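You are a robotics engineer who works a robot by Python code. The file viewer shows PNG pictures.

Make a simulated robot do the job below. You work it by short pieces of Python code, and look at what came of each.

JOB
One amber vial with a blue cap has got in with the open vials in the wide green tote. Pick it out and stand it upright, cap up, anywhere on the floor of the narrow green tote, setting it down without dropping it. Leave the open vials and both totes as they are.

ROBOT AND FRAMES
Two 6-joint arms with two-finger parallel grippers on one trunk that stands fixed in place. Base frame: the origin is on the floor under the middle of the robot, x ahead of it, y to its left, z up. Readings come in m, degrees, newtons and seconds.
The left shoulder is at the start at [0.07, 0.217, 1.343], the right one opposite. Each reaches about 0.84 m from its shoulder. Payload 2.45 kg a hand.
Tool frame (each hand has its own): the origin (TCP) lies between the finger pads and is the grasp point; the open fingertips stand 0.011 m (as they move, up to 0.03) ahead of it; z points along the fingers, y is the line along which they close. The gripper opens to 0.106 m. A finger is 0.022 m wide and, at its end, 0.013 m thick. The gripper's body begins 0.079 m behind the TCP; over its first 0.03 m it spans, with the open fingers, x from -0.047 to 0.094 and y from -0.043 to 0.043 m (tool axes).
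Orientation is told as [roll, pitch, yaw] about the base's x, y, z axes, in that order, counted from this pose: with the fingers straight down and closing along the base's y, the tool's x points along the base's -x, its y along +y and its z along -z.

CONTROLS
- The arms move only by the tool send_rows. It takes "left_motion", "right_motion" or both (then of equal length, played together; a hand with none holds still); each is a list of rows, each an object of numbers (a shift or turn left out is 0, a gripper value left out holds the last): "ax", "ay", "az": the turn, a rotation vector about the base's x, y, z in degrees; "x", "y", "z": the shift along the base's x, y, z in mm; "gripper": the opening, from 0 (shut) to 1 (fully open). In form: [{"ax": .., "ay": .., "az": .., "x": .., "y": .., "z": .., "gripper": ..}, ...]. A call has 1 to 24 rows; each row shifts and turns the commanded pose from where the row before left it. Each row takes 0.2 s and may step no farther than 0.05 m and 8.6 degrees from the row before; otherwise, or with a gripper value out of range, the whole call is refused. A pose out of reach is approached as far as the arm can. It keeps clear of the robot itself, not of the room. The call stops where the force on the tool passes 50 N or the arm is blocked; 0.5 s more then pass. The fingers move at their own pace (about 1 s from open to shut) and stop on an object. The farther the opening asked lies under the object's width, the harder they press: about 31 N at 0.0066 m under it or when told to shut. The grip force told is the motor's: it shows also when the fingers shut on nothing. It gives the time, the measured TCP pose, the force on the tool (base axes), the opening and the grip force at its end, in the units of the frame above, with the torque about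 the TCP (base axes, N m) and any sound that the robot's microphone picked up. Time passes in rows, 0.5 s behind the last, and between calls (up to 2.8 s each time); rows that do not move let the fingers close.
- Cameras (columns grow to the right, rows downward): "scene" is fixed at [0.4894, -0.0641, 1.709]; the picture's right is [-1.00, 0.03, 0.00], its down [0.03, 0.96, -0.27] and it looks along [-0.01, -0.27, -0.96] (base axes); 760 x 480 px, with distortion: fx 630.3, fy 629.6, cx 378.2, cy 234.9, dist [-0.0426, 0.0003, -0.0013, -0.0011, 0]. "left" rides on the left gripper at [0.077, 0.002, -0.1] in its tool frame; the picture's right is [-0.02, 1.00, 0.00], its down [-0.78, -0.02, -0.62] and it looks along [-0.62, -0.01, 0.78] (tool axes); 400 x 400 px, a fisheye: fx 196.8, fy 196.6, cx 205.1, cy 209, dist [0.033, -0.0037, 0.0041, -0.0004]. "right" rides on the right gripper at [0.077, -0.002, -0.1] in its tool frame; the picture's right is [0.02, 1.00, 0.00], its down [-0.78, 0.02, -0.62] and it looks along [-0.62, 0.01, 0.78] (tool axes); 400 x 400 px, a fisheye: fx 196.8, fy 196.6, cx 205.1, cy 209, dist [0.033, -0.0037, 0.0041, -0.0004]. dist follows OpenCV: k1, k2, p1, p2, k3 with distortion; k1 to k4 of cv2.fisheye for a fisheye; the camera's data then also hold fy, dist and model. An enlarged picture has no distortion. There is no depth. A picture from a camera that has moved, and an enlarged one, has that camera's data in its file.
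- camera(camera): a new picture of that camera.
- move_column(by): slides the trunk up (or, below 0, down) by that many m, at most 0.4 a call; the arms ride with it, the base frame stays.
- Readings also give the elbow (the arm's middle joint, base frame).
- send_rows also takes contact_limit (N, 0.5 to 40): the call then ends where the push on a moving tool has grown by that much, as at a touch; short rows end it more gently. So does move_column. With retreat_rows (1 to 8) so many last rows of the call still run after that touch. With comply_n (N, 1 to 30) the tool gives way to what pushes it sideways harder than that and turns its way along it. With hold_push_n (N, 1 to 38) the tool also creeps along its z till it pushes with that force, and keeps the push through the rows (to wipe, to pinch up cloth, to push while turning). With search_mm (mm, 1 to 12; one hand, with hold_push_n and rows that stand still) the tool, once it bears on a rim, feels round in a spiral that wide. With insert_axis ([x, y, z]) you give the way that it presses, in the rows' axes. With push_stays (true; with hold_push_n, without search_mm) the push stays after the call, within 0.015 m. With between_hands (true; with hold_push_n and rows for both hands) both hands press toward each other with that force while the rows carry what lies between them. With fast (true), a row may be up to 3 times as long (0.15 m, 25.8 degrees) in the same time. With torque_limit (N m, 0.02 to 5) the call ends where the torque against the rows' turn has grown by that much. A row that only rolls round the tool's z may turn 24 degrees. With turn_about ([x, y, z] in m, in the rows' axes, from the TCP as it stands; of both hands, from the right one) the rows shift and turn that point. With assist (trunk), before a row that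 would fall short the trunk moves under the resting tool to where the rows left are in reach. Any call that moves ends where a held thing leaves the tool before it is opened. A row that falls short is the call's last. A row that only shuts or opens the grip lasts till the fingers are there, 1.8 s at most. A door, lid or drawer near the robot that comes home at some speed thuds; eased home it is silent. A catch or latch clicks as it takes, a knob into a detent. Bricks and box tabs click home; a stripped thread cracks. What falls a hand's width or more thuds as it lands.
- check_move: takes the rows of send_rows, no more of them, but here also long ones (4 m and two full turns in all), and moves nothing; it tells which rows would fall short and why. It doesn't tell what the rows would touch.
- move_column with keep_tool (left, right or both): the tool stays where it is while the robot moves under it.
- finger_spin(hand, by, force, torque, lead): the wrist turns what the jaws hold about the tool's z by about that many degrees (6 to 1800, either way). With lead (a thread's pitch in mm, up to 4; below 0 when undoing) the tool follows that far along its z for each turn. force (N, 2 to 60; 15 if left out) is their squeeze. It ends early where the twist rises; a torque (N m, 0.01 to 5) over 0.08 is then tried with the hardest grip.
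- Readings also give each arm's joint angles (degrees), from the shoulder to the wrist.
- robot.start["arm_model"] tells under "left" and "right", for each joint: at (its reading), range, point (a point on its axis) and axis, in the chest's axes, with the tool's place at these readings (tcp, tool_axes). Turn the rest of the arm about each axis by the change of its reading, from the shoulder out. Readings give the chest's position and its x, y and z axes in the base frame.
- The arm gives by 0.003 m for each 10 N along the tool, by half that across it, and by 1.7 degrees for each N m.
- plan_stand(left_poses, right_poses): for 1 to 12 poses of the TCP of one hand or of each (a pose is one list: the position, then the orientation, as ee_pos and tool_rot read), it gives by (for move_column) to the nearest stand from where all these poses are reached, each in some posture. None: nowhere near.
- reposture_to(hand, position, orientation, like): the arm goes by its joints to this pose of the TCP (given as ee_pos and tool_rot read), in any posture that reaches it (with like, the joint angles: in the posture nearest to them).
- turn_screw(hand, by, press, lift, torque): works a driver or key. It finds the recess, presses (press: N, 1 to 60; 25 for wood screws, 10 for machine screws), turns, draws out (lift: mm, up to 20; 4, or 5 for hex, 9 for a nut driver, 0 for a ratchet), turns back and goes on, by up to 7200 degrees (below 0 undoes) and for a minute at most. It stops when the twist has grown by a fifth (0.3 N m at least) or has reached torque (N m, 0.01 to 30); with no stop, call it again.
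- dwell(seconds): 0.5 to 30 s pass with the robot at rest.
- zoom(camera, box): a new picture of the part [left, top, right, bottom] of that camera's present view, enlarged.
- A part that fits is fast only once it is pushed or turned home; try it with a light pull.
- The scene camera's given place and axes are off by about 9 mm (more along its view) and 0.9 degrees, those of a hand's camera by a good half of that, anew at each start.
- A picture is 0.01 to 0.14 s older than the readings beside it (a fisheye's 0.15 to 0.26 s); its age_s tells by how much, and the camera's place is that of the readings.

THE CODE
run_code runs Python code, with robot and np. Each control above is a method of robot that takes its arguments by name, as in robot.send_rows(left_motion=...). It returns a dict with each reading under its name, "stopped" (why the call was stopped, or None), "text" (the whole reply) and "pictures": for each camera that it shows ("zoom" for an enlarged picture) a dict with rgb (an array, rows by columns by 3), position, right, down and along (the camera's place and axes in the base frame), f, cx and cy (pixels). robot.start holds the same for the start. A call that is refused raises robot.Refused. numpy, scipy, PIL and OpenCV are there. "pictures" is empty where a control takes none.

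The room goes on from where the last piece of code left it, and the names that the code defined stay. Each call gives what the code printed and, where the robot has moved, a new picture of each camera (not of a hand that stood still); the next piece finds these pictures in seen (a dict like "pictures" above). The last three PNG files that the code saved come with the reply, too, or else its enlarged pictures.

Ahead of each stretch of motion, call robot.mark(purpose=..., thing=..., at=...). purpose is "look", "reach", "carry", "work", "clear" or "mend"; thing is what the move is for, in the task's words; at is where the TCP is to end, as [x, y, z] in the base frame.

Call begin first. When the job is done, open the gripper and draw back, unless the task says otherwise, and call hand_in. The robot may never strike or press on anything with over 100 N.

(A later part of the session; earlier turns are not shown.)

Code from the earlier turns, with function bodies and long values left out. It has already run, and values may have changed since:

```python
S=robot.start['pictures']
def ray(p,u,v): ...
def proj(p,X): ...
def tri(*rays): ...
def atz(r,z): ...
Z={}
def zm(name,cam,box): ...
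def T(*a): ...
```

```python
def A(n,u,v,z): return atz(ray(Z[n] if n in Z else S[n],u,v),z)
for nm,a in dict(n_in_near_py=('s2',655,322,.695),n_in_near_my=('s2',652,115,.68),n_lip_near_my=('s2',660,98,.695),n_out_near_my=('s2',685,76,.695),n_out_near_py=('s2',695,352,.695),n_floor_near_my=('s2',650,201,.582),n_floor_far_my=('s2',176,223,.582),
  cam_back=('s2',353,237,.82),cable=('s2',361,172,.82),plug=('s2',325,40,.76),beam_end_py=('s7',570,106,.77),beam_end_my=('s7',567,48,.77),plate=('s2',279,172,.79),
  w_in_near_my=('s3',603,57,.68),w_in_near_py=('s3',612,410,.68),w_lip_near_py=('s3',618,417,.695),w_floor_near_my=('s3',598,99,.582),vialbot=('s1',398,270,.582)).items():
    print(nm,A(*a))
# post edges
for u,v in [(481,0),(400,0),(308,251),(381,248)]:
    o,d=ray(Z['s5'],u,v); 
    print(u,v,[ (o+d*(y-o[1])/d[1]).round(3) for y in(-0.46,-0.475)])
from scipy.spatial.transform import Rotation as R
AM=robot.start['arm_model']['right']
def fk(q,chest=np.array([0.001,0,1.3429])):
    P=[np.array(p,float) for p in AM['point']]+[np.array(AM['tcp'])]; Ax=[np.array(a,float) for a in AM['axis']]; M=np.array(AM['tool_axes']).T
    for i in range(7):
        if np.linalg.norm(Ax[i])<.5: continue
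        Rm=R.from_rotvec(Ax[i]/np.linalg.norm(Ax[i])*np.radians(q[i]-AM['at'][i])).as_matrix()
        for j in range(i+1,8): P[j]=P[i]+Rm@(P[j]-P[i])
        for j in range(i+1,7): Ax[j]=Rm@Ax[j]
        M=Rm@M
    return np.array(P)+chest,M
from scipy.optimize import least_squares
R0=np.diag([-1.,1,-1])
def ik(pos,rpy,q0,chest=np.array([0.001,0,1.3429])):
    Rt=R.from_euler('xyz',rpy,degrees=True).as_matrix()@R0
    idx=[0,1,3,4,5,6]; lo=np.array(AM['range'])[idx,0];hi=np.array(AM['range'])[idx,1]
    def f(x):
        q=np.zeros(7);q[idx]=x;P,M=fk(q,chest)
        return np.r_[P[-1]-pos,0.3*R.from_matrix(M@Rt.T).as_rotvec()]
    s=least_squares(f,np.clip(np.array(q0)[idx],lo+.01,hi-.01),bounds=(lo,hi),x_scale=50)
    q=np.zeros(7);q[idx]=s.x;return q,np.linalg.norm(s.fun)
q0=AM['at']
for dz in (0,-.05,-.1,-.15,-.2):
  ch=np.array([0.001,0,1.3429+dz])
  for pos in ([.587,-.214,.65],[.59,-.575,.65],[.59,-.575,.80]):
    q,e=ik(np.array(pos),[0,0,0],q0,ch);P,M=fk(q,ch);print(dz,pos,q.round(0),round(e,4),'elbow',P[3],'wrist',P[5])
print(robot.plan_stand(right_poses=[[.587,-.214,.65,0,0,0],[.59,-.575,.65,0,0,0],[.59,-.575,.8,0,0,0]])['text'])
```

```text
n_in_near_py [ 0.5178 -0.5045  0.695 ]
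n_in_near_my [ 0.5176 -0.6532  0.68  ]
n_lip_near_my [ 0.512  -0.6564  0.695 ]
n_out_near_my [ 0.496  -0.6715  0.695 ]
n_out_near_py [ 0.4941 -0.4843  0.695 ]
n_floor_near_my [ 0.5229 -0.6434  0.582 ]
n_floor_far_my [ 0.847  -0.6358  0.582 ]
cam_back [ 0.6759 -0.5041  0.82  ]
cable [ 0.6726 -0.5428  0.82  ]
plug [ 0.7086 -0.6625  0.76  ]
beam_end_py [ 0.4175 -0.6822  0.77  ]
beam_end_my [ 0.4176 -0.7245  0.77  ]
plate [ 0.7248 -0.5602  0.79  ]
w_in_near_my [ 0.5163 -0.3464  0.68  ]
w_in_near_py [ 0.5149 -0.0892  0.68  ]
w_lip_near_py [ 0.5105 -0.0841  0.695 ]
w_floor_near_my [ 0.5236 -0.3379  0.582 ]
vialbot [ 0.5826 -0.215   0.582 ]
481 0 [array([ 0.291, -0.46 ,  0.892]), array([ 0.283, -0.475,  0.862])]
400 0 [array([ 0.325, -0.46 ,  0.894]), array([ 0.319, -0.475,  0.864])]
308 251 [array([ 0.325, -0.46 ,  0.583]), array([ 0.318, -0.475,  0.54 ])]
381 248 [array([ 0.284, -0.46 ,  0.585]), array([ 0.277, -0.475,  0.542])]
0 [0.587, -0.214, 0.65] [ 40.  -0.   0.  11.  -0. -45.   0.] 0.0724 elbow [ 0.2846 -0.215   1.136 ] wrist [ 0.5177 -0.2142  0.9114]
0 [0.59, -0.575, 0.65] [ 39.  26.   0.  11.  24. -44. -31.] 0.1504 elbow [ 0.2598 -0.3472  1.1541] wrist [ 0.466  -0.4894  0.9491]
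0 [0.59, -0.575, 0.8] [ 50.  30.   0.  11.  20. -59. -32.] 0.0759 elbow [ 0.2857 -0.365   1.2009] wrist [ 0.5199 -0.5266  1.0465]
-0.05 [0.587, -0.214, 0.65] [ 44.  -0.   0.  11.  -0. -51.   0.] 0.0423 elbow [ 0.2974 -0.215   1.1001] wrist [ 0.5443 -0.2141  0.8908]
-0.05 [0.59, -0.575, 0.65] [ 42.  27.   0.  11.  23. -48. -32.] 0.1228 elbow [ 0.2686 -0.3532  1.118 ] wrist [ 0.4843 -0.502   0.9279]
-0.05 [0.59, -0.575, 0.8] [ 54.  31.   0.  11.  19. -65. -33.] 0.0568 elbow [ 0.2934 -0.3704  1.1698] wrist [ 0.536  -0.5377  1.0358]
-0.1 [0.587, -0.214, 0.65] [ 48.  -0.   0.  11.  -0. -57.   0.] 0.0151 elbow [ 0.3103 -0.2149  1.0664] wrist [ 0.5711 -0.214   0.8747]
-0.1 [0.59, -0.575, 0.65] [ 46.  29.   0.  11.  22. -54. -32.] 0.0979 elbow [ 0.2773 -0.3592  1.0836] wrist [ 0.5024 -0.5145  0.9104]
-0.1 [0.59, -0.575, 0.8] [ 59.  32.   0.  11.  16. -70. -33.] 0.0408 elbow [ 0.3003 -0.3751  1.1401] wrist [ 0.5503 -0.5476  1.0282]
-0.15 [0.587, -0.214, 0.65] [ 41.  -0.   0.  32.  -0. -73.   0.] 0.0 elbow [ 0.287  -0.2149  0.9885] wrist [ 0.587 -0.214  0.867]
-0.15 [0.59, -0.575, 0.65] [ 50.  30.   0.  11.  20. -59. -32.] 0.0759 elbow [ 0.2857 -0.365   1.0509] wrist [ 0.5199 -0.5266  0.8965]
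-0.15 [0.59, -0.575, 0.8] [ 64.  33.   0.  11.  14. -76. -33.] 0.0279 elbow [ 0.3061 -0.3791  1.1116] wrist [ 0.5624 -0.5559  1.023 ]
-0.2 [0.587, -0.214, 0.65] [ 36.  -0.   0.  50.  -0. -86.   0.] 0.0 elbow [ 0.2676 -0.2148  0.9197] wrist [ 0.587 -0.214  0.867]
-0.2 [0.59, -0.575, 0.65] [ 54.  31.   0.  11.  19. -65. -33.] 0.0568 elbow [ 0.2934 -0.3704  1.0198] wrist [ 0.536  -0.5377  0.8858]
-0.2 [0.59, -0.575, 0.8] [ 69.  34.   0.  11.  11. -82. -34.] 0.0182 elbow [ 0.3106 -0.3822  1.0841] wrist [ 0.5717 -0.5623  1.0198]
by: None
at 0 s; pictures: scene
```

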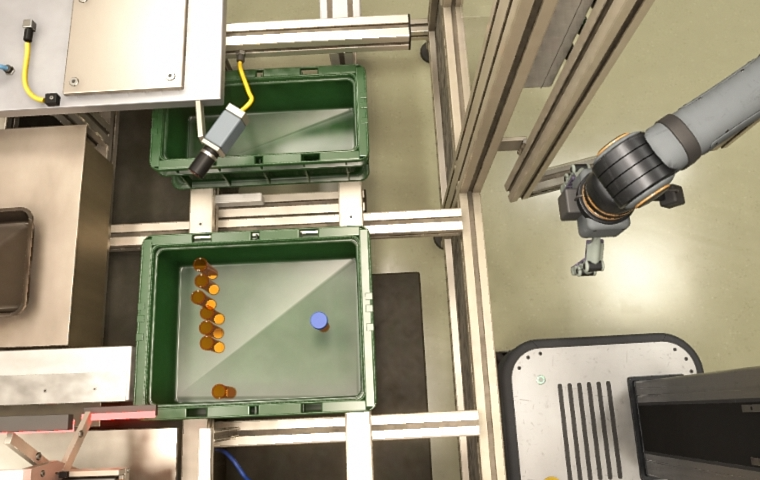

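```python
print('door rail',A('s5',548,264,.55),A('s4',680,296,.55),A('s4',760,262,.55))
door0=A('s5',484,282,.55)[:2]; door1=A('s4',680,296,.55)[:2]; print(door0,door1)
obs=[np.array([x,-0.462]) for x in np.linspace(.278,.325,6)]+[np.array([.325,y]) for y in np.linspace(-.462,-.55,6)]+[door0+(door1-door0)*t for t in np.linspace(0,1.6,40)]
obs=np.array(obs)
def clear(P):
    pts=np.vstack([np.linspace(P[a],P[b],15) for a,b in[(1,2),(2,3),(3,4),(4,5),(5,7)]])
    return np.min(np.linalg.norm(pts[:,None,:2]-obs[None],axis=2))
print('start clear',clear(fk(AM['at'])[0]))
qg=[40,25,0,40,20,-60,-30]
for lean in (20,25):
 for yaw in (-35,-50,-65,-80):
  for pos in ([.585,-.56],[.575,-.55]):
   for dz in (-.2,-.24,-.28):
    ch=np.array([0.001,0,1.3429+dz]);o=[]
    for z in (.668,.815):
        q,e=ik(np.r_[pos,z],[0,-lean,yaw],qg,ch);P,M=fk(q,ch);o+=[q.round(0).astype(int).tolist(),round(e,3),round(clear(P),3)]
    print(lean,yaw,pos,dz,*o)
```

```text
door rail [ 0.1832 -0.46    0.55  ] [-0.2218 -0.5548  0.55  ] [-0.3109 -0.5902  0.55  ]
[ 0.2207 -0.4501] [-0.2218 -0.5548]
start clear 0.08440756362740795
20 -35 [0.585, -0.56] -0.2 [38, 31, 0, 34, 21, -59, 10] 0.0 0.038 [35, 40, 0, 63, 27, -84, 17] 0.0 0.01
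20 -35 [0.585, -0.56] -0.24 [34, 34, 0, 47, 23, -67, 13] 0.0 0.025 [37, 41, 0, 66, 27, -89, 18] 0.0 0.004
20 -35 [0.585, -0.56] -0.28 [33, 36, 0, 54, 25, -74, 15] 0.0 0.017 [40, 42, 0, 68, 28, -94, 17] 0.0 0.004
20 -35 [0.575, -0.55] -0.2 [32, 32, 0, 44, 22, -62, 14] 0.0 0.032 [31, 41, 0, 68, 29, -85, 20] 0.0 0.005
20 -35 [0.575, -0.55] -0.24 [30, 35, 0, 54, 24, -69, 16] 0.0 0.022 [33, 43, 0, 71, 30, -90, 20] 0.0 0.002
20 -35 [0.575, -0.55] -0.28 [29, 37, 0, 61, 26, -76, 18] 0.0 0.015 [37, 44, 0, 73, 30, -95, 20] 0.0 0.003
20 -50 [0.585, -0.56] -0.2 [41, 29, 0, 32, 13, -60, 28] 0.0 0.054 [37, 37, 0, 62, 19, -86, 32] 0.0 0.023
20 -50 [0.585, -0.56] -0.24 [37, 32, 0, 45, 15, -69, 30] 0.0 0.042 [39, 38, 0, 65, 19, -91, 32] 0.0 0.021
20 -50 [0.585, -0.56] -0.28 [36, 34, 0, 53, 17, -76, 31] 0.0 0.033 [43, 39, 0, 67, 19, -96, 31] 0.0 0.021
20 -50 [0.575, -0.55] -0.2 [35, 30, 0, 42, 14, -64, 31] 0.0 0.047 [33, 38, 0, 67, 21, -88, 34] 0.0 0.021
20 -50 [0.575, -0.55] -0.24 [32, 32, 0, 52, 16, -72, 33] 0.0 0.037 [36, 40, 0, 70, 21, -93, 34] 0.0 0.017
20 -50 [0.575, -0.55] -0.28 [31, 35, 0, 59, 18, -78, 34] 0.0 0.029 [39, 41, 0, 72, 22, -98, 34] 0.0 0.016
20 -65 [0.585, -0.56] -0.2 [49, 27, 0, 21, 4, -58, 45] 0.0 0.074 [41, 34, 0, 58, 11, -89, 46] 0.0 0.042
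20 -65 [0.585, -0.56] -0.24 [41, 29, 0, 39, 7, -70, 46] 0.0 0.059 [43, 35, 0, 61, 12, -94, 45] 0.0 0.04
20 -65 [0.585, -0.56] -0.28 [40, 31, 0, 48, 9, -78, 46] 0.0 0.05 [46, 36, 0, 63, 11, -99, 44] 0.0 0.04
20 -65 [0.575, -0.55] -0.2 [39, 28, 0, 36, 7, -65, 47] 0.0 0.065 [37, 35, 0, 64, 13, -91, 48] 0.0 0.037
20 -65 [0.575, -0.55] -0.24 [36, 30, 0, 47, 9, -74, 48] 0.0 0.054 [39, 36, 0, 67, 14, -96, 47] 0.0 0.035
20 -65 [0.575, -0.55] -0.28 [35, 32, 0, 55, 11, -81, 48] 0.0 0.046 [43, 37, 0, 68, 13, -101, 46] 0.0 0.035
20 -80 [0.585, -0.56] -0.2 [55, 26, 0, 11, -3, -58, 61] 0.008 0.09 [46, 31, 0, 51, 4, -90, 59] 0.0 0.061
20 -80 [0.585, -0.56] -0.24 [49, 27, 0, 27, 0, -70, 60] 0.0 0.08 [48, 32, 0, 55, 5, -96, 58] 0.0 0.058
20 -80 [0.585, -0.56] -0.28 [45, 29, 0, 40, 2, -79, 60] 0.0 0.069 [51, 33, 0, 57, 4, -101, 57] 0.0 0.058
20 -80 [0.575, -0.55] -0.2 [49, 25, 0, 21, -1, -63, 62] 0.0 0.086 [41, 32, 0, 58, 6, -93, 61] 0.0 0.056
20 -80 [0.575, -0.55] -0.24 [42, 27, 0, 39, 2, -75, 62] 0.0 0.072 [44, 33, 0, 61, 6, -99, 60] 0.0 0.054
20 -80 [0.575, -0.55] -0.28 [40, 29, 0, 48, 4, -83, 62] 0.0 0.064 [47, 34, 0, 63, 6, -104, 58] 0.0 0.054
25 -35 [0.585, -0.56] -0.2 [31, 32, 0, 44, 21, -56, 15] 0.0 0.03 [29, 41, 0, 69, 28, -79, 21] 0.0 0.003
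25 -35 [0.585, -0.56] -0.24 [29, 35, 0, 54, 23, -64, 17] 0.0 0.02 [31, 43, 0, 72, 29, -85, 21] 0.0 0.001
25 -35 [0.585, -0.56] -0.28 [28, 37, 0, 61, 25, -70, 19] 0.0 0.012 [35, 45, 0, 74, 29, -90, 21] 0.0 0.001
25 -35 [0.575, -0.55] -0.2 [26, 33, 0, 51, 22, -59, 18] 0.0 0.027 [26, 43, 0, 74, 29, -80, 24] 0.0 0.003
25 -35 [0.575, -0.55] -0.24 [24, 35, 0, 60, 24, -65, 20] 0.0 0.018 [28, 45, 0, 77, 31, -86, 24] 0.0 0.002
25 -35 [0.575, -0.55] -0.28 [24, 38, 0, 66, 26, -71, 22] 0.0 0.012 [31, 46, 0, 79, 31, -91, 24] 0.0 0.001
25 -50 [0.585, -0.56] -0.2 [34, 29, 0, 41, 11, -59, 33] 0.0 0.05 [32, 38, 0, 67, 18, -83, 35] 0.0 0.022
25 -50 [0.585, -0.56] -0.24 [31, 32, 0, 52, 13, -67, 34] 0.0 0.04 [35, 39, 0, 71, 19, -89, 35] 0.0 0.018
25 -50 [0.585, -0.56] -0.28 [31, 34, 0, 59, 15, -73, 35] 0.0 0.032 [38, 40, 0, 72, 19, -94, 34] 0.0 0.016
25 -50 [0.575, -0.55] -0.2 [29, 30, 0, 49, 12, -61, 35] 0.0 0.046 [29, 39, 0, 72, 19, -85, 37] 0.0 0.021
25 -50 [0.575, -0.55] -0.24 [27, 32, 0, 58, 14, -69, 36] 0.0 0.037 [31, 40, 0, 75, 20, -90, 37] 0.0 0.016
25 -50 [0.575, -0.55] -0.28 [27, 35, 0, 65, 16, -75, 37] 0.0 0.03 [35, 42, 0, 77, 21, -95, 36] 0.0 0.015
25 -65 [0.585, -0.56] -0.2 [40, 27, 0, 33, 1, -60, 50] 0.0 0.071 [37, 34, 0, 63, 8, -87, 48] 0.0 0.043
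25 -65 [0.585, -0.56] -0.24 [36, 29, 0, 46, 4, -69, 49] 0.0 0.06 [39, 35, 0, 66, 9, -92, 47] 0.0 0.041
25 -65 [0.585, -0.56] -0.28 [35, 31, 0, 54, 6, -77, 49] 0.0 0.052 [42, 36, 0, 68, 9, -97, 46] 0.0 0.04
25 -65 [0.575, -0.55] -0.2 [34, 27, 0, 43, 3, -64, 51] 0.0 0.067 [33, 34, 0, 68, 10, -89, 50] 0.0 0.041
25 -65 [0.575, -0.55] -0.24 [32, 29, 0, 53, 5, -72, 51] 0.0 0.057 [36, 36, 0, 71, 11, -94, 49] 0.0 0.037
25 -65 [0.575, -0.55] -0.28 [31, 31, 0, 60, 7, -79, 51] 0.0 0.05 [39, 37, 0, 73, 11, -99, 48] 0.0 0.036
25 -80 [0.585, -0.56] -0.2 [54, 24, 0, 11, -10, -56, 66] 0.003 0.099 [42, 30, 0, 56, 0, -90, 61] 0.0 0.065
25 -80 [0.585, -0.56] -0.24 [44, 26, 0, 35, -4, -71, 64] 0.0 0.082 [44, 31, 0, 59, 1, -95, 60] 0.0 0.063
25 -80 [0.585, -0.56] -0.28 [42, 28, 0, 45, -2, -79, 63] 0.0 0.074 [47, 32, 0, 62, 0, -100, 58] 0.0 0.063
25 -80 [0.575, -0.55] -0.2 [43, 24, 0, 30, -5, -65, 66] 0.0 0.088 [39, 31, 0, 62, 2, -92, 62] 0.0 0.062
25 -80 [0.575, -0.55] -0.24 [39, 26, 0, 44, -2, -75, 65] 0.0 0.077 [41, 32, 0, 65, 2, -98, 61] 0.0 0.059
25 -80 [0.575, -0.55] -0.28 [37, 28, 0, 53, 0, -82, 64] 0.0 0.07 [44, 33, 0, 67, 2, -102, 59] 0.0 0.059
at 0 s; pictures: none, as the robot has not moved
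```

```python
for lean in (25,30,35):
 for yaw in (-80,-90,-100):
  for pos in ([.59,-.55],[.575,-.55],[.585,-.54]):
   for dz in (-.2,-.24):
    ch=np.array([0.001,0,1.3429+dz]);o=[]
    for z in (.668,.805):
        q,e=ik(np.r_[pos,z],[0,-lean,yaw],qg,ch);P,M=fk(q,ch);o+=[q.round(0).astype(int).tolist(),round(e,3),round(clear(P),3)]
    print(lean,yaw,pos,dz,*o)
print(T(('s2',290,187),('l4',38,32)),T(('s2',338,222),('l4',12,50)),T(('s2',275,335),('l4',68,58)))
zm('s8','scene',[540,50,760,290])
zm('l7','left',[20,190,65,235])
```

```text
25 -80 [0.59, -0.55] -0.2 [55, 23, 0, 11, -11, -56, 67] 0.003 0.106 [43, 29, 0, 55, -1, -89, 62] 0.0 0.074
25 -80 [0.59, -0.55] -0.24 [45, 25, 0, 35, -5, -71, 65] 0.0 0.09 [44, 30, 0, 59, -1, -94, 60] 0.0 0.072
25 -80 [0.575, -0.55] -0.2 [43, 24, 0, 30, -5, -65, 66] 0.0 0.088 [38, 30, 0, 61, 1, -91, 63] 0.0 0.063
25 -80 [0.575, -0.55] -0.24 [39, 26, 0, 44, -2, -75, 65] 0.0 0.077 [40, 32, 0, 64, 2, -96, 61] 0.0 0.06
25 -80 [0.585, -0.54] -0.2 [47, 23, 0, 25, -8, -63, 67] 0.0 0.101 [40, 28, 0, 59, -1, -91, 63] 0.0 0.075
25 -80 [0.585, -0.54] -0.24 [41, 25, 0, 41, -4, -74, 66] 0.0 0.089 [42, 30, 0, 62, 0, -96, 61] 0.0 0.073
25 -90 [0.59, -0.55] -0.2 [55, 22, 0, 11, -13, -60, 78] 0.014 0.11 [47, 27, 0, 47, -6, -90, 71] 0.0 0.088
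25 -90 [0.59, -0.55] -0.24 [56, 23, 0, 16, -12, -67, 75] 0.0 0.109 [49, 28, 0, 52, -5, -95, 69] 0.0 0.085
25 -90 [0.575, -0.55] -0.2 [55, 23, 0, 11, -12, -60, 77] 0.003 0.107 [43, 28, 0, 54, -3, -92, 71] 0.0 0.076
25 -90 [0.575, -0.55] -0.24 [45, 25, 0, 35, -7, -75, 74] 0.0 0.091 [44, 30, 0, 58, -3, -98, 69] 0.0 0.073
25 -90 [0.585, -0.54] -0.2 [55, 22, 0, 11, -13, -60, 78] 0.007 0.115 [45, 27, 0, 52, -5, -92, 71] 0.0 0.088
25 -90 [0.585, -0.54] -0.24 [48, 23, 0, 30, -9, -73, 75] 0.0 0.104 [46, 28, 0, 56, -5, -97, 70] 0.0 0.086
25 -100 [0.59, -0.55] -0.2 [56, 22, 0, 11, -14, -63, 87] 0.025 0.113 [54, 25, 0, 37, -10, -89, 79] 0.0 0.1
25 -100 [0.59, -0.55] -0.24 [60, 23, 0, 11, -14, -68, 85] 0.011 0.115 [54, 26, 0, 43, -10, -95, 77] 0.0 0.097
25 -100 [0.575, -0.55] -0.2 [55, 23, 0, 11, -13, -64, 87] 0.014 0.11 [48, 27, 0, 46, -7, -93, 79] 0.0 0.088
25 -100 [0.575, -0.55] -0.24 [59, 23, 0, 11, -14, -68, 85] 0.001 0.112 [49, 28, 0, 51, -7, -99, 78] 0.0 0.085
25 -100 [0.585, -0.54] -0.2 [56, 21, 0, 11, -14, -64, 88] 0.018 0.118 [50, 25, 0, 43, -9, -92, 80] 0.0 0.1
25 -100 [0.585, -0.54] -0.24 [60, 22, 0, 11, -15, -69, 86] 0.004 0.119 [51, 26, 0, 48, -9, -98, 78] 0.0 0.097
30 -80 [0.59, -0.55] -0.2 [50, 22, 0, 18, -15, -58, 71] 0.0 0.11 [40, 27, 0, 58, -6, -88, 64] 0.0 0.081
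30 -80 [0.59, -0.55] -0.24 [42, 24, 0, 39, -10, -71, 68] 0.0 0.096 [42, 29, 0, 62, -5, -93, 62] 0.0 0.078
30 -80 [0.575, -0.55] -0.2 [40, 23, 0, 35, -11, -65, 70] 0.0 0.094 [36, 29, 0, 64, -4, -90, 64] 0.0 0.07
30 -80 [0.575, -0.55] -0.24 [36, 25, 0, 47, -8, -74, 68] 0.0 0.084 [38, 30, 0, 67, -3, -95, 63] 0.0 0.067
30 -80 [0.585, -0.54] -0.2 [43, 22, 0, 30, -13, -64, 71] 0.0 0.106 [38, 27, 0, 62, -6, -89, 64] 0.0 0.083
30 -80 [0.585, -0.54] -0.24 [38, 23, 0, 45, -10, -73, 69] 0.0 0.096 [40, 28, 0, 66, -5, -95, 63] 0.0 0.08
30 -90 [0.59, -0.55] -0.2 [55, 21, 0, 11, -19, -59, 82] 0.012 0.12 [45, 25, 0, 50, -11, -89, 72] 0.0 0.096
30 -90 [0.59, -0.55] -0.24 [51, 22, 0, 23, -16, -69, 78] 0.0 0.114 [47, 26, 0, 55, -11, -95, 70] 0.0 0.093
30 -90 [0.575, -0.55] -0.2 [54, 21, 0, 11, -19, -59, 82] 0.001 0.116 [41, 27, 0, 57, -9, -92, 72] 0.0 0.085
30 -90 [0.575, -0.55] -0.24 [43, 23, 0, 37, -13, -75, 77] 0.0 0.099 [43, 28, 0, 61, -8, -97, 70] 0.0 0.082
30 -90 [0.585, -0.54] -0.2 [55, 20, 0, 11, -20, -60, 83] 0.005 0.124 [43, 25, 0, 54, -11, -91, 73] 0.0 0.097
30 -90 [0.585, -0.54] -0.24 [46, 22, 0, 33, -15, -73, 78] 0.0 0.112 [45, 26, 0, 59, -10, -97, 71] 0.0 0.094
30 -100 [0.59, -0.55] -0.2 [55, 21, 0, 11, -20, -63, 91] 0.025 0.123 [52, 24, 0, 39, -16, -89, 81] 0.0 0.11
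30 -100 [0.59, -0.55] -0.24 [59, 21, 0, 11, -20, -68, 89] 0.011 0.124 [53, 25, 0, 45, -15, -95, 79] 0.0 0.106
30 -100 [0.575, -0.55] -0.2 [55, 21, 0, 11, -20, -64, 91] 0.015 0.12 [47, 25, 0, 48, -13, -93, 81] 0.0 0.098
30 -100 [0.575, -0.55] -0.24 [59, 22, 0, 11, -20, -68, 89] 0.0 0.121 [48, 26, 0, 52, -13, -98, 78] 0.0 0.095
30 -100 [0.585, -0.54] -0.2 [55, 20, 0, 11, -20, -64, 92] 0.019 0.127 [49, 23, 0, 44, -15, -92, 81] 0.0 0.11
30 -100 [0.585, -0.54] -0.24 [59, 20, 0, 11, -21, -68, 90] 0.004 0.129 [50, 24, 0, 50, -15, -98, 79] 0.0 0.107
35 -80 [0.59, -0.55] -0.2 [46, 21, 0, 24, -21, -59, 76] 0.0 0.114 [38, 26, 0, 61, -11, -86, 65] 0.0 0.088
35 -80 [0.59, -0.55] -0.24 [39, 22, 0, 42, -16, -70, 71] 0.0 0.103 [39, 27, 0, 65, -11, -92, 63] 0.0 0.085
35 -80 [0.575, -0.55] -0.2 [38, 22, 0, 37, -17, -64, 74] 0.0 0.102 [34, 28, 0, 66, -9, -88, 66] 0.0 0.078
35 -80 [0.575, -0.55] -0.24 [34, 24, 0, 49, -14, -73, 71] 0.0 0.093 [36, 29, 0, 70, -8, -94, 64] 0.0 0.075
35 -80 [0.585, -0.54] -0.2 [41, 20, 0, 33, -19, -63, 75] 0.0 0.114 [36, 26, 0, 64, -11, -88, 66] 0.0 0.091
35 -80 [0.585, -0.54] -0.24 [36, 22, 0, 47, -16, -72, 72] 0.0 0.104 [38, 27, 0, 68, -11, -93, 64] 0.0 0.088
35 -90 [0.59, -0.55] -0.2 [54, 19, 0, 11, -26, -58, 87] 0.011 0.128 [44, 24, 0, 52, -17, -88, 74] 0.0 0.104
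35 -90 [0.59, -0.55] -0.24 [49, 20, 0, 26, -22, -69, 82] 0.0 0.122 [45, 25, 0, 57, -16, -94, 71] 0.0 0.101
35 -90 [0.575, -0.55] -0.2 [53, 20, 0, 11, -26, -59, 87] 0.0 0.126 [39, 25, 0, 58, -14, -91, 74] 0.0 0.094
35 -90 [0.575, -0.55] -0.24 [42, 22, 0, 38, -19, -74, 80] 0.0 0.108 [41, 26, 0, 63, -14, -96, 71] 0.0 0.091
35 -90 [0.585, -0.54] -0.2 [54, 19, 0, 11, -27, -59, 88] 0.005 0.133 [41, 23, 0, 56, -16, -90, 74] 0.0 0.106
35 -90 [0.585, -0.54] -0.24 [45, 20, 0, 34, -21, -73, 81] 0.0 0.121 [43, 24, 0, 60, -16, -96, 71] 0.0 0.103
35 -100 [0.59, -0.55] -0.2 [55, 19, 0, 11, -26, -63, 95] 0.026 0.131 [52, 22, 0, 39, -21, -88, 83] 0.0 0.119
35 -100 [0.59, -0.55] -0.24 [58, 20, 0, 11, -26, -68, 93] 0.012 0.133 [52, 23, 0, 46, -21, -94, 80] 0.0 0.115
35 -100 [0.575, -0.55] -0.2 [54, 19, 0, 11, -26, -64, 95] 0.016 0.129 [46, 23, 0, 48, -19, -92, 82] 0.0 0.108
35 -100 [0.575, -0.55] -0.24 [58, 20, 0, 11, -26, -68, 93] 0.001 0.13 [47, 24, 0, 53, -19, -98, 79] 0.0 0.105
35 -100 [0.585, -0.54] -0.2 [55, 18, 0, 11, -27, -64, 96] 0.02 0.136 [48, 22, 0, 45, -21, -91, 83] 0.0 0.12
35 -100 [0.585, -0.54] -0.24 [58, 19, 0, 11, -27, -68, 94] 0.005 0.138 [49, 23, 0, 50, -20, -97, 80] 0.0 0.116
(array([ 0.7217, -0.5682,  0.7606]), array([0.0044, 0.0044])) (array([ 0.6918, -0.5205,  0.802 ]), array([0.0041, 0.0041])) (array([ 0.7205, -0.4548,  0.8042]), array([0.001, 0.001]))
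s8 (479, 760, 3) {'position': array([ 0.4894, -0.0641,  1.709 ]), 'right': array([-0.9996,  0.0278,  0.    ]), 'down': array([ 0.0268,  0.9619, -0.2721]), 'along': array([-0.0076, -0.272 , -0.9623]), 'f': 1231.6, 'cx': -29.6, 'cy': 368.4, 'age_s': 0.114}
l7 (400, 400, 3) {'position': array([0.3461, 0.2187, 0.959 ]), 'right': array([0.0215, 0.9998, 0.0005]), 'down': array([ 0.7843, -0.0173,  0.6201]), 'along': array([ 0.62  , -0.0131, -0.7845]), 'f': 855.0, 'cx': 1121.2, 'cy': 178.2, 'age_s': 0.182}
at 0 s; pictures: s8.png, l7.png
```

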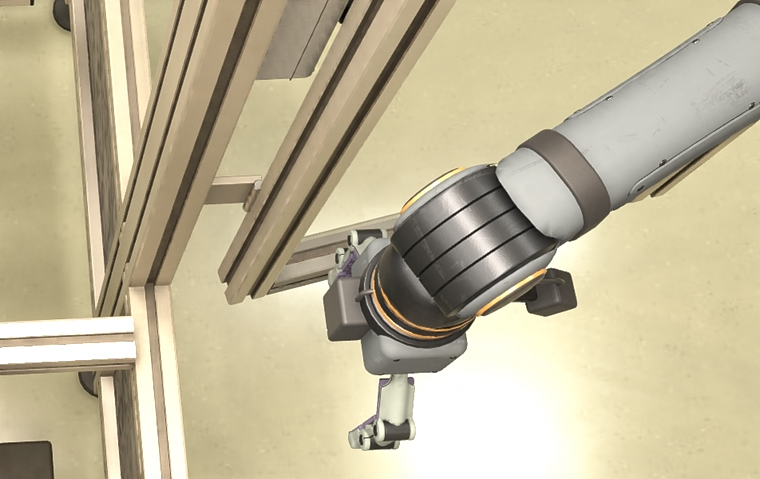

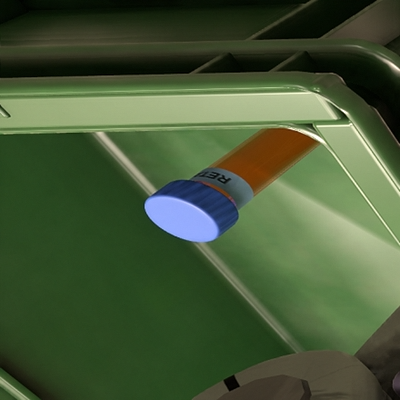

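```python
AMR=robot.start['arm_model']['right'];AML=robot.start['arm_model']['left']
AM=AMR
for pos in ([.595,-.558],[.60,-.56],[.59,-.56]):
  for yaw in (-85,-90):
   for dz in (-.26,-.27,-.29):
    ch=np.array([0.001,0,1.3429+dz]);o=[]
    for z in (.662,.805):
        q,e=ik(np.r_[pos,z],[0,-30,yaw],qg,ch);P,M=fk(q,ch);o+=[q.round(0).astype(int).tolist(),round(e,3),round(clear(P),3)]
    print(yaw,pos,dz,*o)
AM=AML
for pit,pos in ((-30,[.532,.2167,.887]),(-35,[.548,.2167,.897]),(-40,[.563,.2167,.908]),(-40,[.55,.2167,.88]),(-45,[.55,.2167,.88])):
  for dz in (0,-.27,-.30):
    ch=np.array([0.001,0,1.3429+dz]);q,e=ik(np.array(pos),[0,pit,0],AML['at'],ch);P,M=fk(q,ch);print(pit,pos,dz,q.round(0),round(e,4),P[3])
AM=AMR
p0=np.array(robot.start['right_ee_pos']);p1=np.array([.53,-.214,.765]);q=AM['at']
for t in np.linspace(0,1,11):
    q,e=ik(p0+(p1-p0)*t,[0,-30*t,0],q);P,M=fk(q);print(round(t,1),q.round(0),round(e,4),round(clear(P),3))
zm('l8','left',[130,90,300,260])
```

```text
-85 [0.595, -0.558] -0.26 [48, 23, 0, 31, -13, -71, 72] 0.0 0.102 [47, 28, 0, 57, -9, -95, 64] 0.0 0.085
-85 [0.595, -0.558] -0.27 [47, 24, 0, 35, -12, -73, 71] 0.0 0.1 [48, 28, 0, 57, -9, -96, 64] 0.0 0.085
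-85 [0.595, -0.558] -0.29 [45, 25, 0, 40, -11, -77, 70] 0.0 0.096 [49, 28, 0, 58, -9, -98, 62] 0.0 0.085
-90 [0.595, -0.558] -0.26 [55, 22, 0, 20, -17, -68, 78] 0.0 0.113 [50, 27, 0, 52, -11, -95, 68] 0.0 0.092
-90 [0.595, -0.558] -0.27 [52, 23, 0, 26, -15, -72, 76] 0.0 0.109 [51, 27, 0, 53, -11, -96, 68] 0.0 0.092
-90 [0.595, -0.558] -0.29 [50, 24, 0, 34, -14, -77, 75] 0.0 0.104 [52, 27, 0, 54, -12, -99, 67] 0.0 0.092
-85 [0.6, -0.56] -0.26 [52, 23, 0, 25, -15, -68, 72] 0.0 0.107 [49, 28, 0, 54, -9, -93, 64] 0.0 0.088
-85 [0.6, -0.56] -0.27 [50, 23, 0, 30, -14, -71, 71] 0.0 0.104 [50, 28, 0, 55, -9, -95, 63] 0.0 0.088
-85 [0.6, -0.56] -0.29 [48, 24, 0, 36, -12, -76, 70] 0.0 0.099 [51, 28, 0, 56, -10, -97, 62] 0.0 0.087
-90 [0.6, -0.56] -0.26 [60, 22, 0, 11, -19, -64, 79] 0.003 0.118 [52, 26, 0, 50, -12, -94, 68] 0.0 0.095
-90 [0.6, -0.56] -0.27 [58, 22, 0, 16, -18, -67, 77] 0.0 0.116 [52, 27, 0, 50, -12, -95, 68] 0.0 0.095
-90 [0.6, -0.56] -0.29 [53, 23, 0, 29, -15, -75, 75] 0.0 0.108 [54, 27, 0, 52, -12, -97, 66] 0.0 0.095
-85 [0.59, -0.56] -0.26 [46, 24, 0, 34, -12, -72, 72] 0.0 0.097 [46, 29, 0, 58, -8, -95, 64] 0.0 0.08
-85 [0.59, -0.56] -0.27 [45, 24, 0, 38, -11, -74, 71] 0.0 0.095 [47, 29, 0, 59, -8, -96, 64] 0.0 0.08
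-85 [0.59, -0.56] -0.29 [44, 25, 0, 43, -10, -78, 70] 0.0 0.091 [48, 29, 0, 60, -8, -99, 62] 0.0 0.08
-90 [0.59, -0.56] -0.26 [51, 23, 0, 26, -15, -71, 77] 0.0 0.107 [49, 28, 0, 54, -10, -96, 68] 0.0 0.088
-90 [0.59, -0.56] -0.27 [49, 24, 0, 30, -14, -74, 76] 0.0 0.104 [49, 28, 0, 55, -10, -97, 68] 0.0 0.087
-90 [0.59, -0.56] -0.29 [48, 24, 0, 37, -13, -78, 74] 0.0 0.099 [51, 28, 0, 56, -11, -99, 66] 0.0 0.087
-30 [0.532, 0.2167, 0.887] 0 [  0.  -0.   0. 100.  -0. -70.  -0.] 0.0 [0.101  0.2166 1.0459]
-30 [0.532, 0.2167, 0.887] -0.27 [  24.   -0.    0.  122.   -1. -115.   -0.] 0.0097 [0.2192 0.2152 0.8145]
-30 [0.532, 0.2167, 0.887] -0.3 [  27.   -1.    0.  122.   -1. -115.   -1.] 0.0277 [0.2293 0.2133 0.7906]
-35 [0.548, 0.2167, 0.897] 0 [  0.  -0.   0. 100.  -0. -65.  -0.] 0.0 [0.101  0.2166 1.0459]
-35 [0.548, 0.2167, 0.897] -0.27 [  26.   -0.    0.  122.   -0. -113.   -0.] 0.0 [0.2257 0.2156 0.8184]
-35 [0.548, 0.2167, 0.897] -0.3 [  30.   -0.    0.  122.   -1. -115.   -0.] 0.0085 [0.242  0.2152 0.7991]
-40 [0.563, 0.2167, 0.908] 0 [  0.  -0.   0. 100.  -0. -60.  -0.] 0.0 [0.101  0.2166 1.0459]
-40 [0.563, 0.2167, 0.908] -0.27 [  26.   -0.    0.  122.   -0. -108.   -0.] 0.0 [0.2253 0.2156 0.8182]
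-40 [0.563, 0.2167, 0.908] -0.3 [  31.   -0.    0.  121.   -0. -112.   -0.] 0.0 [0.247  0.2156 0.8028]
-40 [0.55, 0.2167, 0.88] 0 [ -2.  -0.   0.  98.  -0. -56.  -0.] 0.0 [0.0867 0.2166 1.0447]
-40 [0.55, 0.2167, 0.88] -0.27 [  20.   -0.    0.  124.   -0. -104.   -0.] 0.0 [0.197  0.2155 0.8029]
-40 [0.55, 0.2167, 0.88] -0.3 [  24.   -0.    0.  125.   -0. -109.   -0.] 0.0 [0.2196 0.2154 0.7847]
-45 [0.55, 0.2167, 0.88] 0 [ -5.  -0.   0.  98.  -0. -48.  -0.] 0.0 [0.0729 0.2166 1.0443]
-45 [0.55, 0.2167, 0.88] -0.27 [ 16.  -0.   0. 127.  -0. -98.  -0.] 0.0 [0.1779 0.2153 0.7947]
-45 [0.55, 0.2167, 0.88] -0.3 [  21.   -0.    0.  128.   -0. -103.   -0.] 0.0 [0.2015 0.2152 0.775 ]
0.0 [-46.  45.   0. 130.  31. -76.  28.] 0.0 0.086
0.1 [-40.  34.   0. 126.  25. -79.  20.] 0.0 0.129
0.2 [-34.  26.   0. 123.  20. -80.  14.] 0.0 0.156
0.3 [-29.  19.   0. 118.  15. -79.   9.] 0.0 0.167
0.4 [-25.  14.   0. 114.  12. -77.   6.] 0.0 0.177
0.5 [-20.  10.   0. 109.   9. -74.   3.] 0.0 0.188
0.6 [-16.   7.   0. 104.   6. -70.   2.] 0.0 0.199
0.7 [-12.   5.   0.  98.   4. -65.   1.] 0.0 0.21
0.8 [ -7.   3.   0.  91.   3. -60.   0.] 0.0 0.219
0.9 [ -3.   1.   0.  84.   1. -54.  -0.] 0.0 0.228
1.0 [  2.  -0.   0.  76.  -0. -48.   0.] 0.0 0.236
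l8 (400, 400, 3) {'position': array([0.3461, 0.2187, 0.959 ]), 'right': array([0.0215, 0.9998, 0.0005]), 'down': array([ 0.7843, -0.0173,  0.6201]), 'along': array([ 0.62  , -0.0131, -0.7845]), 'f': 382.6, 'cx': 173.2, 'cy': 287.4, 'age_s': 0.182}
at 0 s; pictures: l8.png
```

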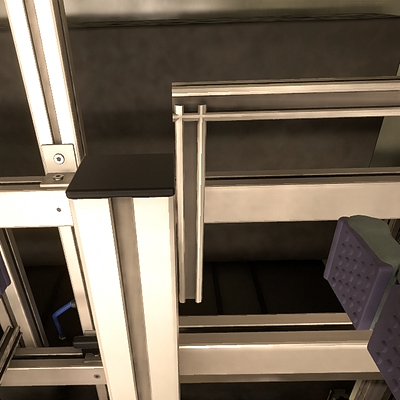

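```python
print(proj(S['right'],[[.4237,.2167,.8575],[.557,.2167,.904],[.557,.14,.904],[.55,.2167,1.0]]))
zm('r6','right',[300,260,400,360])
def rot(rpy): return R.from_euler('xyz',rpy,degrees=True)
def rows_from(poses,grips=None):
    out=[]
    for i in range(1,len(poses)):
        d=(np.array(poses[i][0])-poses[i-1][0])*1000; a=(poses[i][1]*poses[i-1][1].inv()).as_rotvec(degrees=True)
        r=dict(x=float(d[0]),y=float(d[1]),z=float(d[2]),ax=float(a[0]),ay=float(a[1]),az=float(a[2]))
        if grips is not None: r['gripper']=float(grips[i])
        out.append(r)
    return out
def ease(n,a=.25):
    t=(np.arange(n)+.5)/n; v=np.minimum(1,np.minimum(t,1-t)/a); return np.r_[0,np.cumsum(v)/v.sum()]
def bez(Ps,t):
    Ps=[np.array(p,float) for p in Ps]
    while len(Ps)>1: Ps=[a+(b-a)*t for a,b in zip(Ps,Ps[1:])]
    return Ps[0]
s=ease(13)
pR0=np.array(robot.start['right_ee_pos']);pL0=np.array(robot.start['left_ee_pos'])
pre=np.array([.535,-.214,.752])
PR=[(bez([pR0,[.45,-.214,.84],pre],t),rot([0,-30*t,0])) for t in s]
W=pL0+[0,0,.217]
PL=[(W+rot([0,-36*t,0]).apply([0,0,-.217])+np.array([-.01,0,-.012])*t,rot([0,-36*t,0])) for t in s]
rR=rows_from(PR,1-.42*s); rL=rows_from(PL)
print(PL[-1][0],max(np.linalg.norm([r['x'],r['y'],r['z']]) for r in rR))
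AM=AML;print(ik(PL[-1][0],[0,-36,0],AML['at'],np.array([0.001,0,1.3429-.28])));AM=AMR
print(robot.check_move(left_motion=rL,right_motion=rR)['text'])
print(robot.plan_stand(right_poses=[[.58,-.214,.668,0,-30,0],[.595,-.558,.662,0,-30,-90],[.595,-.558,.805,0,-30,-90]])['text'])
```

```text
[[423.0468 279.9175]
 [397.1239 322.2156]
 [379.6376 329.7092]
 [411.9476 352.9339]]
r6 (400, 400, 3) {'position': array([ 0.1418, -0.2998,  0.9592]), 'right': array([-0.0211,  0.9998,  0.0004]), 'down': array([0.7837, 0.0164, 0.6209]), 'along': array([ 0.6207,  0.0134, -0.7839]), 'f': 215.1, 'cx': -61.6, 'cy': -61.6, 'age_s': 0.174}
[0.5412 0.2167 0.8869] 44.455574783537735
(array([  24.2096,   -0.378 ,    0.    ,  123.8946,   -0.4347, -112.175 ,
         -0.2644]), np.float64(5.911830306537705e-10))
every row is in reach
by: -0.4
at 0 s; pictures: scene, r6.png
```

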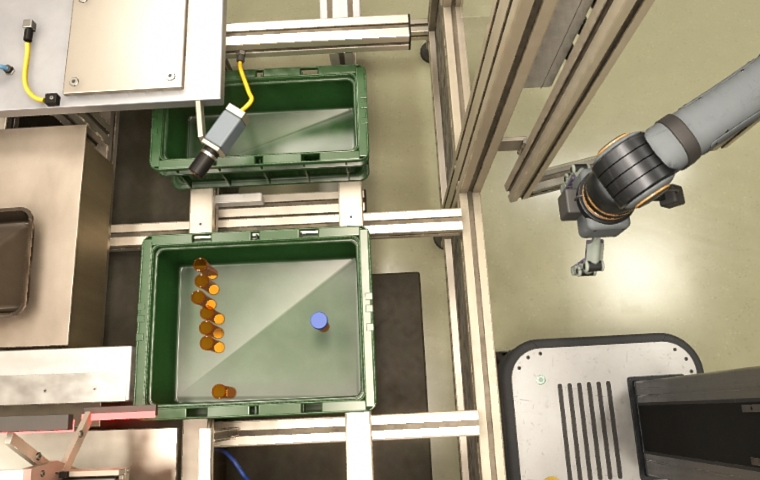

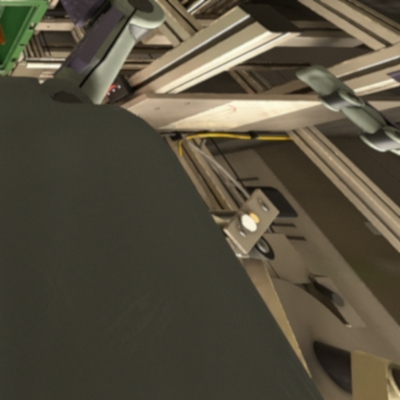

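```python
print(T(('r6',266,31),('l8',66,197)),T(('r6',297,31),('l8',175,196)))
print(proj(Z['r6'],[[.4237,.2167,.8575],[.55,.2167,.88],[.55,.14,.88]]))
for pose in ([.595,-.558,.662,0,-30,-90],[.595,-.558,.805,0,-30,-90],[.585,-.558,.662,0,-30,-90],[.595,-.558,.662,0,-30,-85],[.585,-.558,.662,0,-30,-85],[.585,-.558,.662,0,-30,-75],[.58,-.214,.668,0,-30,0],[.58,-.214,.668,0,0,0]):
    r=robot.plan_stand(right_poses=[pose]); by=r.get('by')
    print(pose,r['text'], ik(np.array(pose[:3]),pose[3:],qg,np.array([0.001,0,1.3429+(by or 0)]))[0].round(0))
tg=rows_from([(pR0,rot([0,0,0])),(pre,rot([0,-30,0])),(np.array([.595,-.558,.662]),rot([0,-30,-90]))])
print(robot.check_move(right_motion=tg)['text'])
for z in (.72,.71,.70,.695,.69,.68):
    tg=rows_from([(pR0,rot([0,0,0])),(pre,rot([0,-30,0])),(np.array([.58,-.214,z]),rot([0,-30,0]))])
    print(z,ik(np.array([.58,-.214,z]),[0,-30,0],qg),robot.check_move(right_motion=tg)['text'])
```

```text
(array([0.4208, 0.1688, 0.8017]), array([0.0022, 0.0022])) (array([0.4221, 0.2172, 0.8004]), array([0.0024, 0.0024]))
[[358.0512  75.0888]
 [277.1893 124.6928]
 [226.9426 124.4466]]
[0.595, -0.558, 0.662, 0, -30, -90] by: -0.5 [  58.   28.    0.   56.  -14. -105.   62.]
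[0.595, -0.558, 0.805, 0, -30, -90] by: -0.3 [  53.   27.    0.   55.  -12. -100.   66.]
[0.585, -0.558, 0.662, 0, -30, -90] by: -0.5 [  56.   29.    0.   60.  -12. -107.   62.]
[0.595, -0.558, 0.662, 0, -30, -85] by: -0.5 [  56.   29.    0.   60.  -11. -105.   58.]
[0.585, -0.558, 0.662, 0, -30, -85] by: -0.5 [  53.   30.    0.   64.   -9. -106.   58.]
[0.585, -0.558, 0.662, 0, -30, -75] by: -0.5 [  49.   33.    0.   70.   -3. -105.   51.]
[0.58, -0.214, 0.668, 0, -30, 0] by: -0.2 [  9.  -0.   0.  86.  -0. -65.   0.]
[0.58, -0.214, 0.668, 0, 0, 0] by: -0.3 [  35.   -0.    0.   73.   -0. -107.    0.]
right hand would fall short: row 2 (row 2: the arm is stretched; short by 0.171 m and 43.0 degrees; the last pose is in reach with the trunk moved by -0.25 m; with assist the robot looks for a place from which the rows are in reach)
0.72 (array([ 18.4009,  -0.2194,   0.    ,  46.568 ,  -0.3191, -35.041 ,
         0.2406]), np.float64(5.145243481751605e-11)) every row is in reach
0.71 (array([ 20.2327,  -0.2135,   0.    ,  41.8145,  -0.3362, -32.1193,
         0.2721]), np.float64(1.990941655212089e-09)) every row is in reach
0.7 (array([ 22.5552,  -0.2076,   0.    ,  36.1446,  -0.3621, -28.772 ,
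         0.3143]), np.float64(1.0111395371737243e-07)) every row is in reach
0.695 (array([ 24.0129,  -0.2046,   0.    ,  32.7494,  -0.381 , -26.8345,
         0.3425]), np.float64(2.971505237706972e-11)) every row is in reach
0.69 (array([ 25.8106,  -0.2015,   0.    ,  28.7065,  -0.4076, -24.5894,
         0.3798]), np.float64(2.8410867744195756e-09)) every row is in reach
0.68 (array([ 34.4611,  -0.194 ,   0.    ,  10.9112,  -0.6092, -15.442 ,
         0.6266]), np.float64(0.00011656076806317598)) every row is in reach
at 0 s; pictures: scene
```

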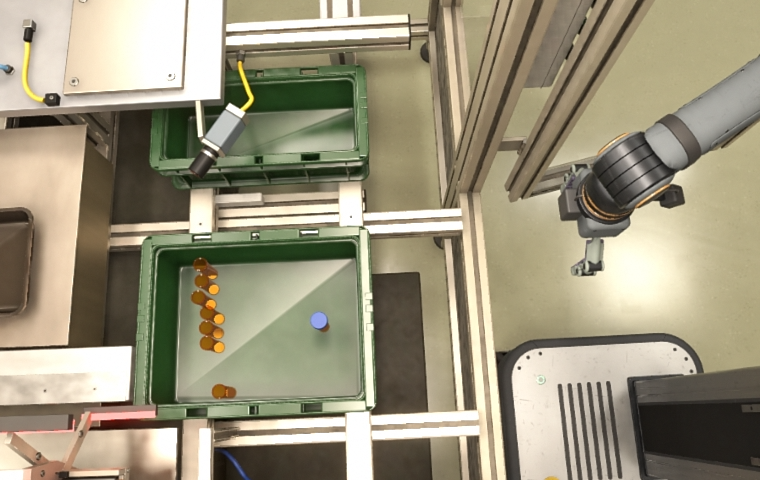

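```python
PL=[(W+rot([0,-40*t,0]).apply([0,0,-.217])+np.array([-.015,0,-.02])*t,rot([0,-40*t,0])) for t in s]
rL=rows_from(PL)
print(robot.check_move(left_motion=rL,right_motion=rR)['text'])
robot.mark(purpose='reach',thing='amber vial with the blue cap',at=[.58,-.214,.668])
r=robot.send_rows(left_motion=rL,right_motion=rR); print(r['text'])
if not r['stopped']:
    P1=r['pictures']
    r=robot.move_column(by=-.29,keep_tool='both'); print(r['text'])
```

```text
every row is in reach
t: 3.8
left_ee_pos: [0.5457, 0.2165, 0.8878]
left_tool_rot: [-0.2, -39.9, 0.1]
left_wrist_force: [0.1, -0.6, -0.1]
left_wrist_torque: [-0.01, 0.01, 0.0]
left_gripper_width: 0.1061
left_gripper_force: 0.1
left_joint angles: [-3.5, 0.0, 0.0, 100.7, 0.1, -57.2, 0.0]
left_elbow: [0.0831, 0.2178, 1.0463]
right_ee_pos: [0.5341, -0.214, 0.7531]
right_tool_rot: [0.0, -29.7, 0.1]
right_wrist_force: [0.1, -0.6, -0.2]
right_wrist_torque: [0.0, 0.02, -0.01]
right_gripper_width: 0.0617
right_gripper_force: 0.0
right_joint angles: [3.7, -0.2, 0.0, 72.6, -0.4, -46.4, 0.0]
right_elbow: [0.1195, -0.2171, 1.0481]
left joints allow a turn about the tool's z of: [170.0, -170.0]
right joints allow a turn about the tool's z of: [170.0, -170.0]
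trunk travel left (down, up): [-0.816, 0.124]
chest position: [0.0022, 0.0007, 1.3432]
chest axes: [[1.0, 0.0, -0.0022], [0.0, 1.0, 0.0], [0.0022, 0.0, 1.0]]
t: 8.5
left_ee_pos: [0.5479, 0.2172, 0.8898]
left_tool_rot: [0.1, -40.0, 0.1]
left_wrist_force: [0.2, -0.7, -0.4]
left_wrist_torque: [0.01, -0.01, 0.0]
left_gripper_width: 0.1061
left_gripper_force: 0.0
left_joint angles: [23.7, 0.1, 0.0, 126.0, 0.2, -109.6, 0.1]
left_elbow: [0.2166, 0.2136, 0.793]
right_ee_pos: [0.5333, -0.2151, 0.7531]
right_tool_rot: [0.0, -29.8, 0.1]
right_wrist_force: [-0.1, -0.2, 0.6]
right_wrist_torque: [0.0, 0.0, 0.01]
right_gripper_width: 0.0617
right_gripper_force: 0.1
right_joint angles: [10.3, -0.6, 0.0, 118.0, -0.6, -98.4, -0.4]
right_elbow: [0.1526, -0.2132, 0.7674]
trunk travel left (down, up): [-0.526, 0.414]
chest position: [0.0027, 0.001, 1.0549]
chest axes: [[1.0, 0.0, -0.0028], [0.0, 1.0, 0.0], [0.0028, 0.0, 1.0]]
at 9 s; pictures: scene, right, left
```

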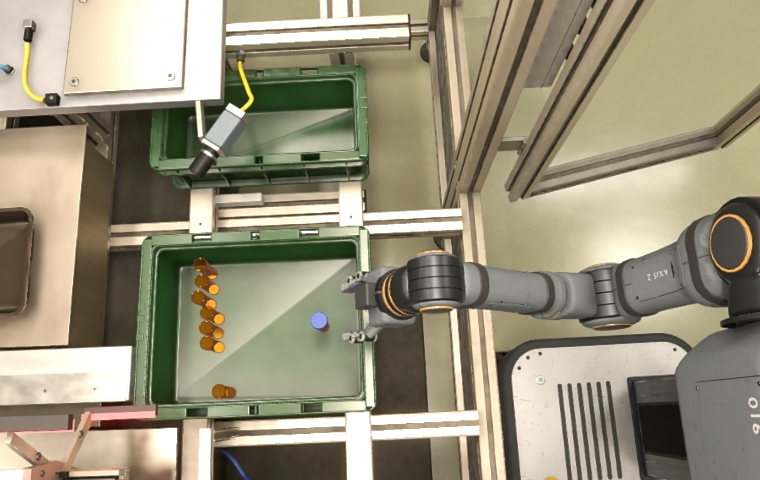

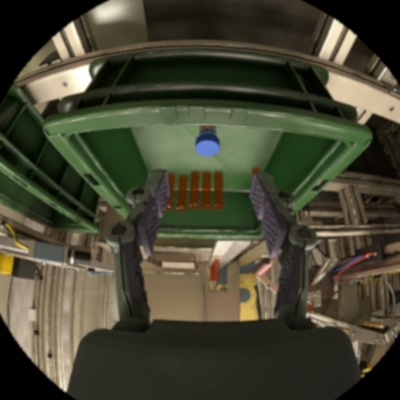

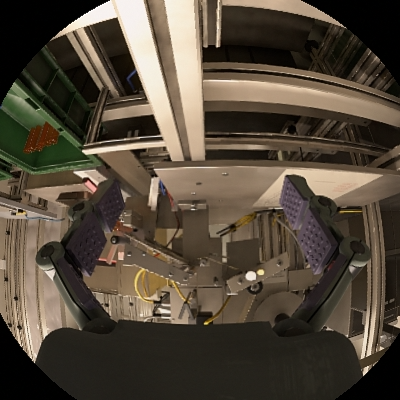

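```python
P2=seen; last=r
zm('r7','right',[172,105,242,175])
zm('s9','scene',[290,250,450,370])
zm('r8','right',[0,195,110,305])
```

```text
r7 (400, 400, 3) {'position': array([ 0.4182, -0.217 ,  0.8032]), 'right': array([-0.0193,  0.9997, -0.0113]), 'down': array([0.3702, 0.0176, 0.9288]), 'along': array([ 0.9287,  0.0138, -0.3704]), 'f': 973.2, 'cx': 189.3, 'cy': 569.4, 'age_s': 0.19}
s9 (479, 760, 3) {'position': array([ 0.4894, -0.0641,  1.709 ]), 'right': array([-0.9996,  0.0278,  0.    ]), 'down': array([ 0.0268,  0.9619, -0.2721]), 'along': array([-0.0076, -0.272 , -0.9623]), 'f': 2503.1, 'cx': 412.4, 'cy': -60.1, 'age_s': 0.13}
r8 (400, 400, 3) {'position': array([ 0.4182, -0.217 ,  0.8032]), 'right': array([-0.0193,  0.9997, -0.0113]), 'down': array([0.3702, 0.0176, 0.9288]), 'along': array([ 0.9287,  0.0138, -0.3704]), 'f': 312.1, 'cx': 562.4, 'cy': 85.0, 'age_s': 0.19}
at 9 s; pictures: r7.png, s9.png, r8.png
```

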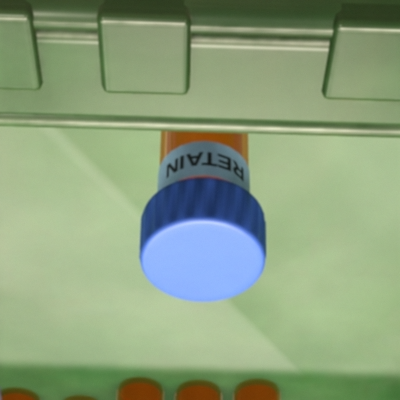

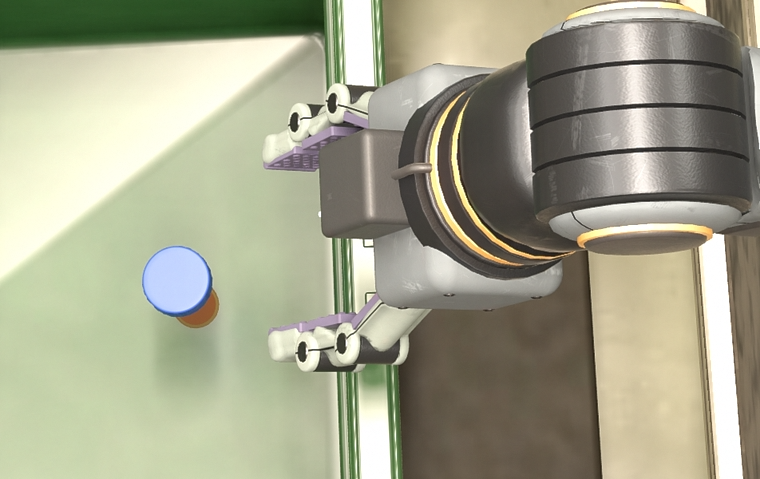

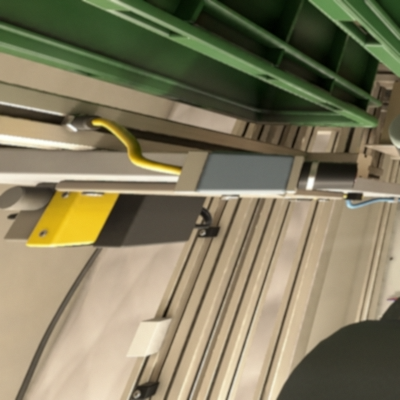

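```python
def tool(r,h='right'):
    return np.array(r[h+'_ee_pos']),rot(r[h+'_tool_rot']).as_matrix()@R0
p,M=tool(last)
print('cap',T(('r7',202.5,260),('s1',375.5,239.5)),T(('r7',202.5,260),('l7',182,218)),T(('r7',202.5,260),('l7',182,218),('s1',375.5,239.5),('r1',172,124.5)))
for zt in (.02,.025):
  pts=[p+M@np.array([x,y,zt]) for y in(-.0309,.0309) for x in(-.011,.011)]
  print(zt,proj(Z['s9'],pts).round(0).tolist(),proj(P2['right'],pts).round(1).tolist())
print('cable',T(('r8',136,158),('s2',361,172)),'plug',T(('r8',72,123),('s2',325,40)),'camback',T(('r8',178,190),('s2',340,215)),'camfront',T(('r8',296,193),('s2',265,320)))
print('tab',T(('r7',104,91),('s1',598,167)),T(('r7',187,93),('s1',600,201)))
zm('r9','right',[135,150,285,300])
```

```text
cap (array([ 0.5831, -0.2134,  0.668 ]), array([0.0009, 0.0009])) (array([ 0.5906, -0.2127,  0.664 ]), array([0.0019, 0.0019])) (array([ 0.5871, -0.2135,  0.6654]), array([0.0013, 0.0044, 0.0039, 0.0015]))
0.02 [[238.0, 170.0], [288.0, 174.0], [239.0, 328.0], [290.0, 330.0]] [[164.5, 198.2], [161.6, 172.6], [245.6, 199.6], [249.8, 174.2]]
0.025 [[232.0, 172.0], [282.0, 176.0], [234.0, 330.0], [284.0, 332.0]] [[165.6, 194.5], [162.8, 169.3], [244.5, 195.9], [248.5, 171.0]]
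cable (array([ 0.6857, -0.5684,  0.7681]), array([0.0033, 0.0033])) plug (array([ 0.7157, -0.6794,  0.7322]), array([0.0009, 0.0009])) camback (array([ 0.6914, -0.529 ,  0.7925]), array([0.0032, 0.0032])) camfront (array([ 0.7309, -0.4654,  0.7925]), array([0.0045, 0.0045]))
tab (array([ 0.5046, -0.2286,  0.7084]), array([0.0021, 0.0021])) (array([ 0.5041, -0.2179,  0.7088]), array([0.0013, 0.0013]))
r9 (400, 400, 3) {'position': array([ 0.4182, -0.217 ,  0.8032]), 'right': array([-0.0193,  0.9997, -0.0113]), 'down': array([0.3702, 0.0176, 0.9288]), 'along': array([ 0.9287,  0.0138, -0.3704]), 'f': 466.7, 'cx': 185.3, 'cy': 153.5, 'age_s': 0.19}
at 9 s; pictures: r9.png
```

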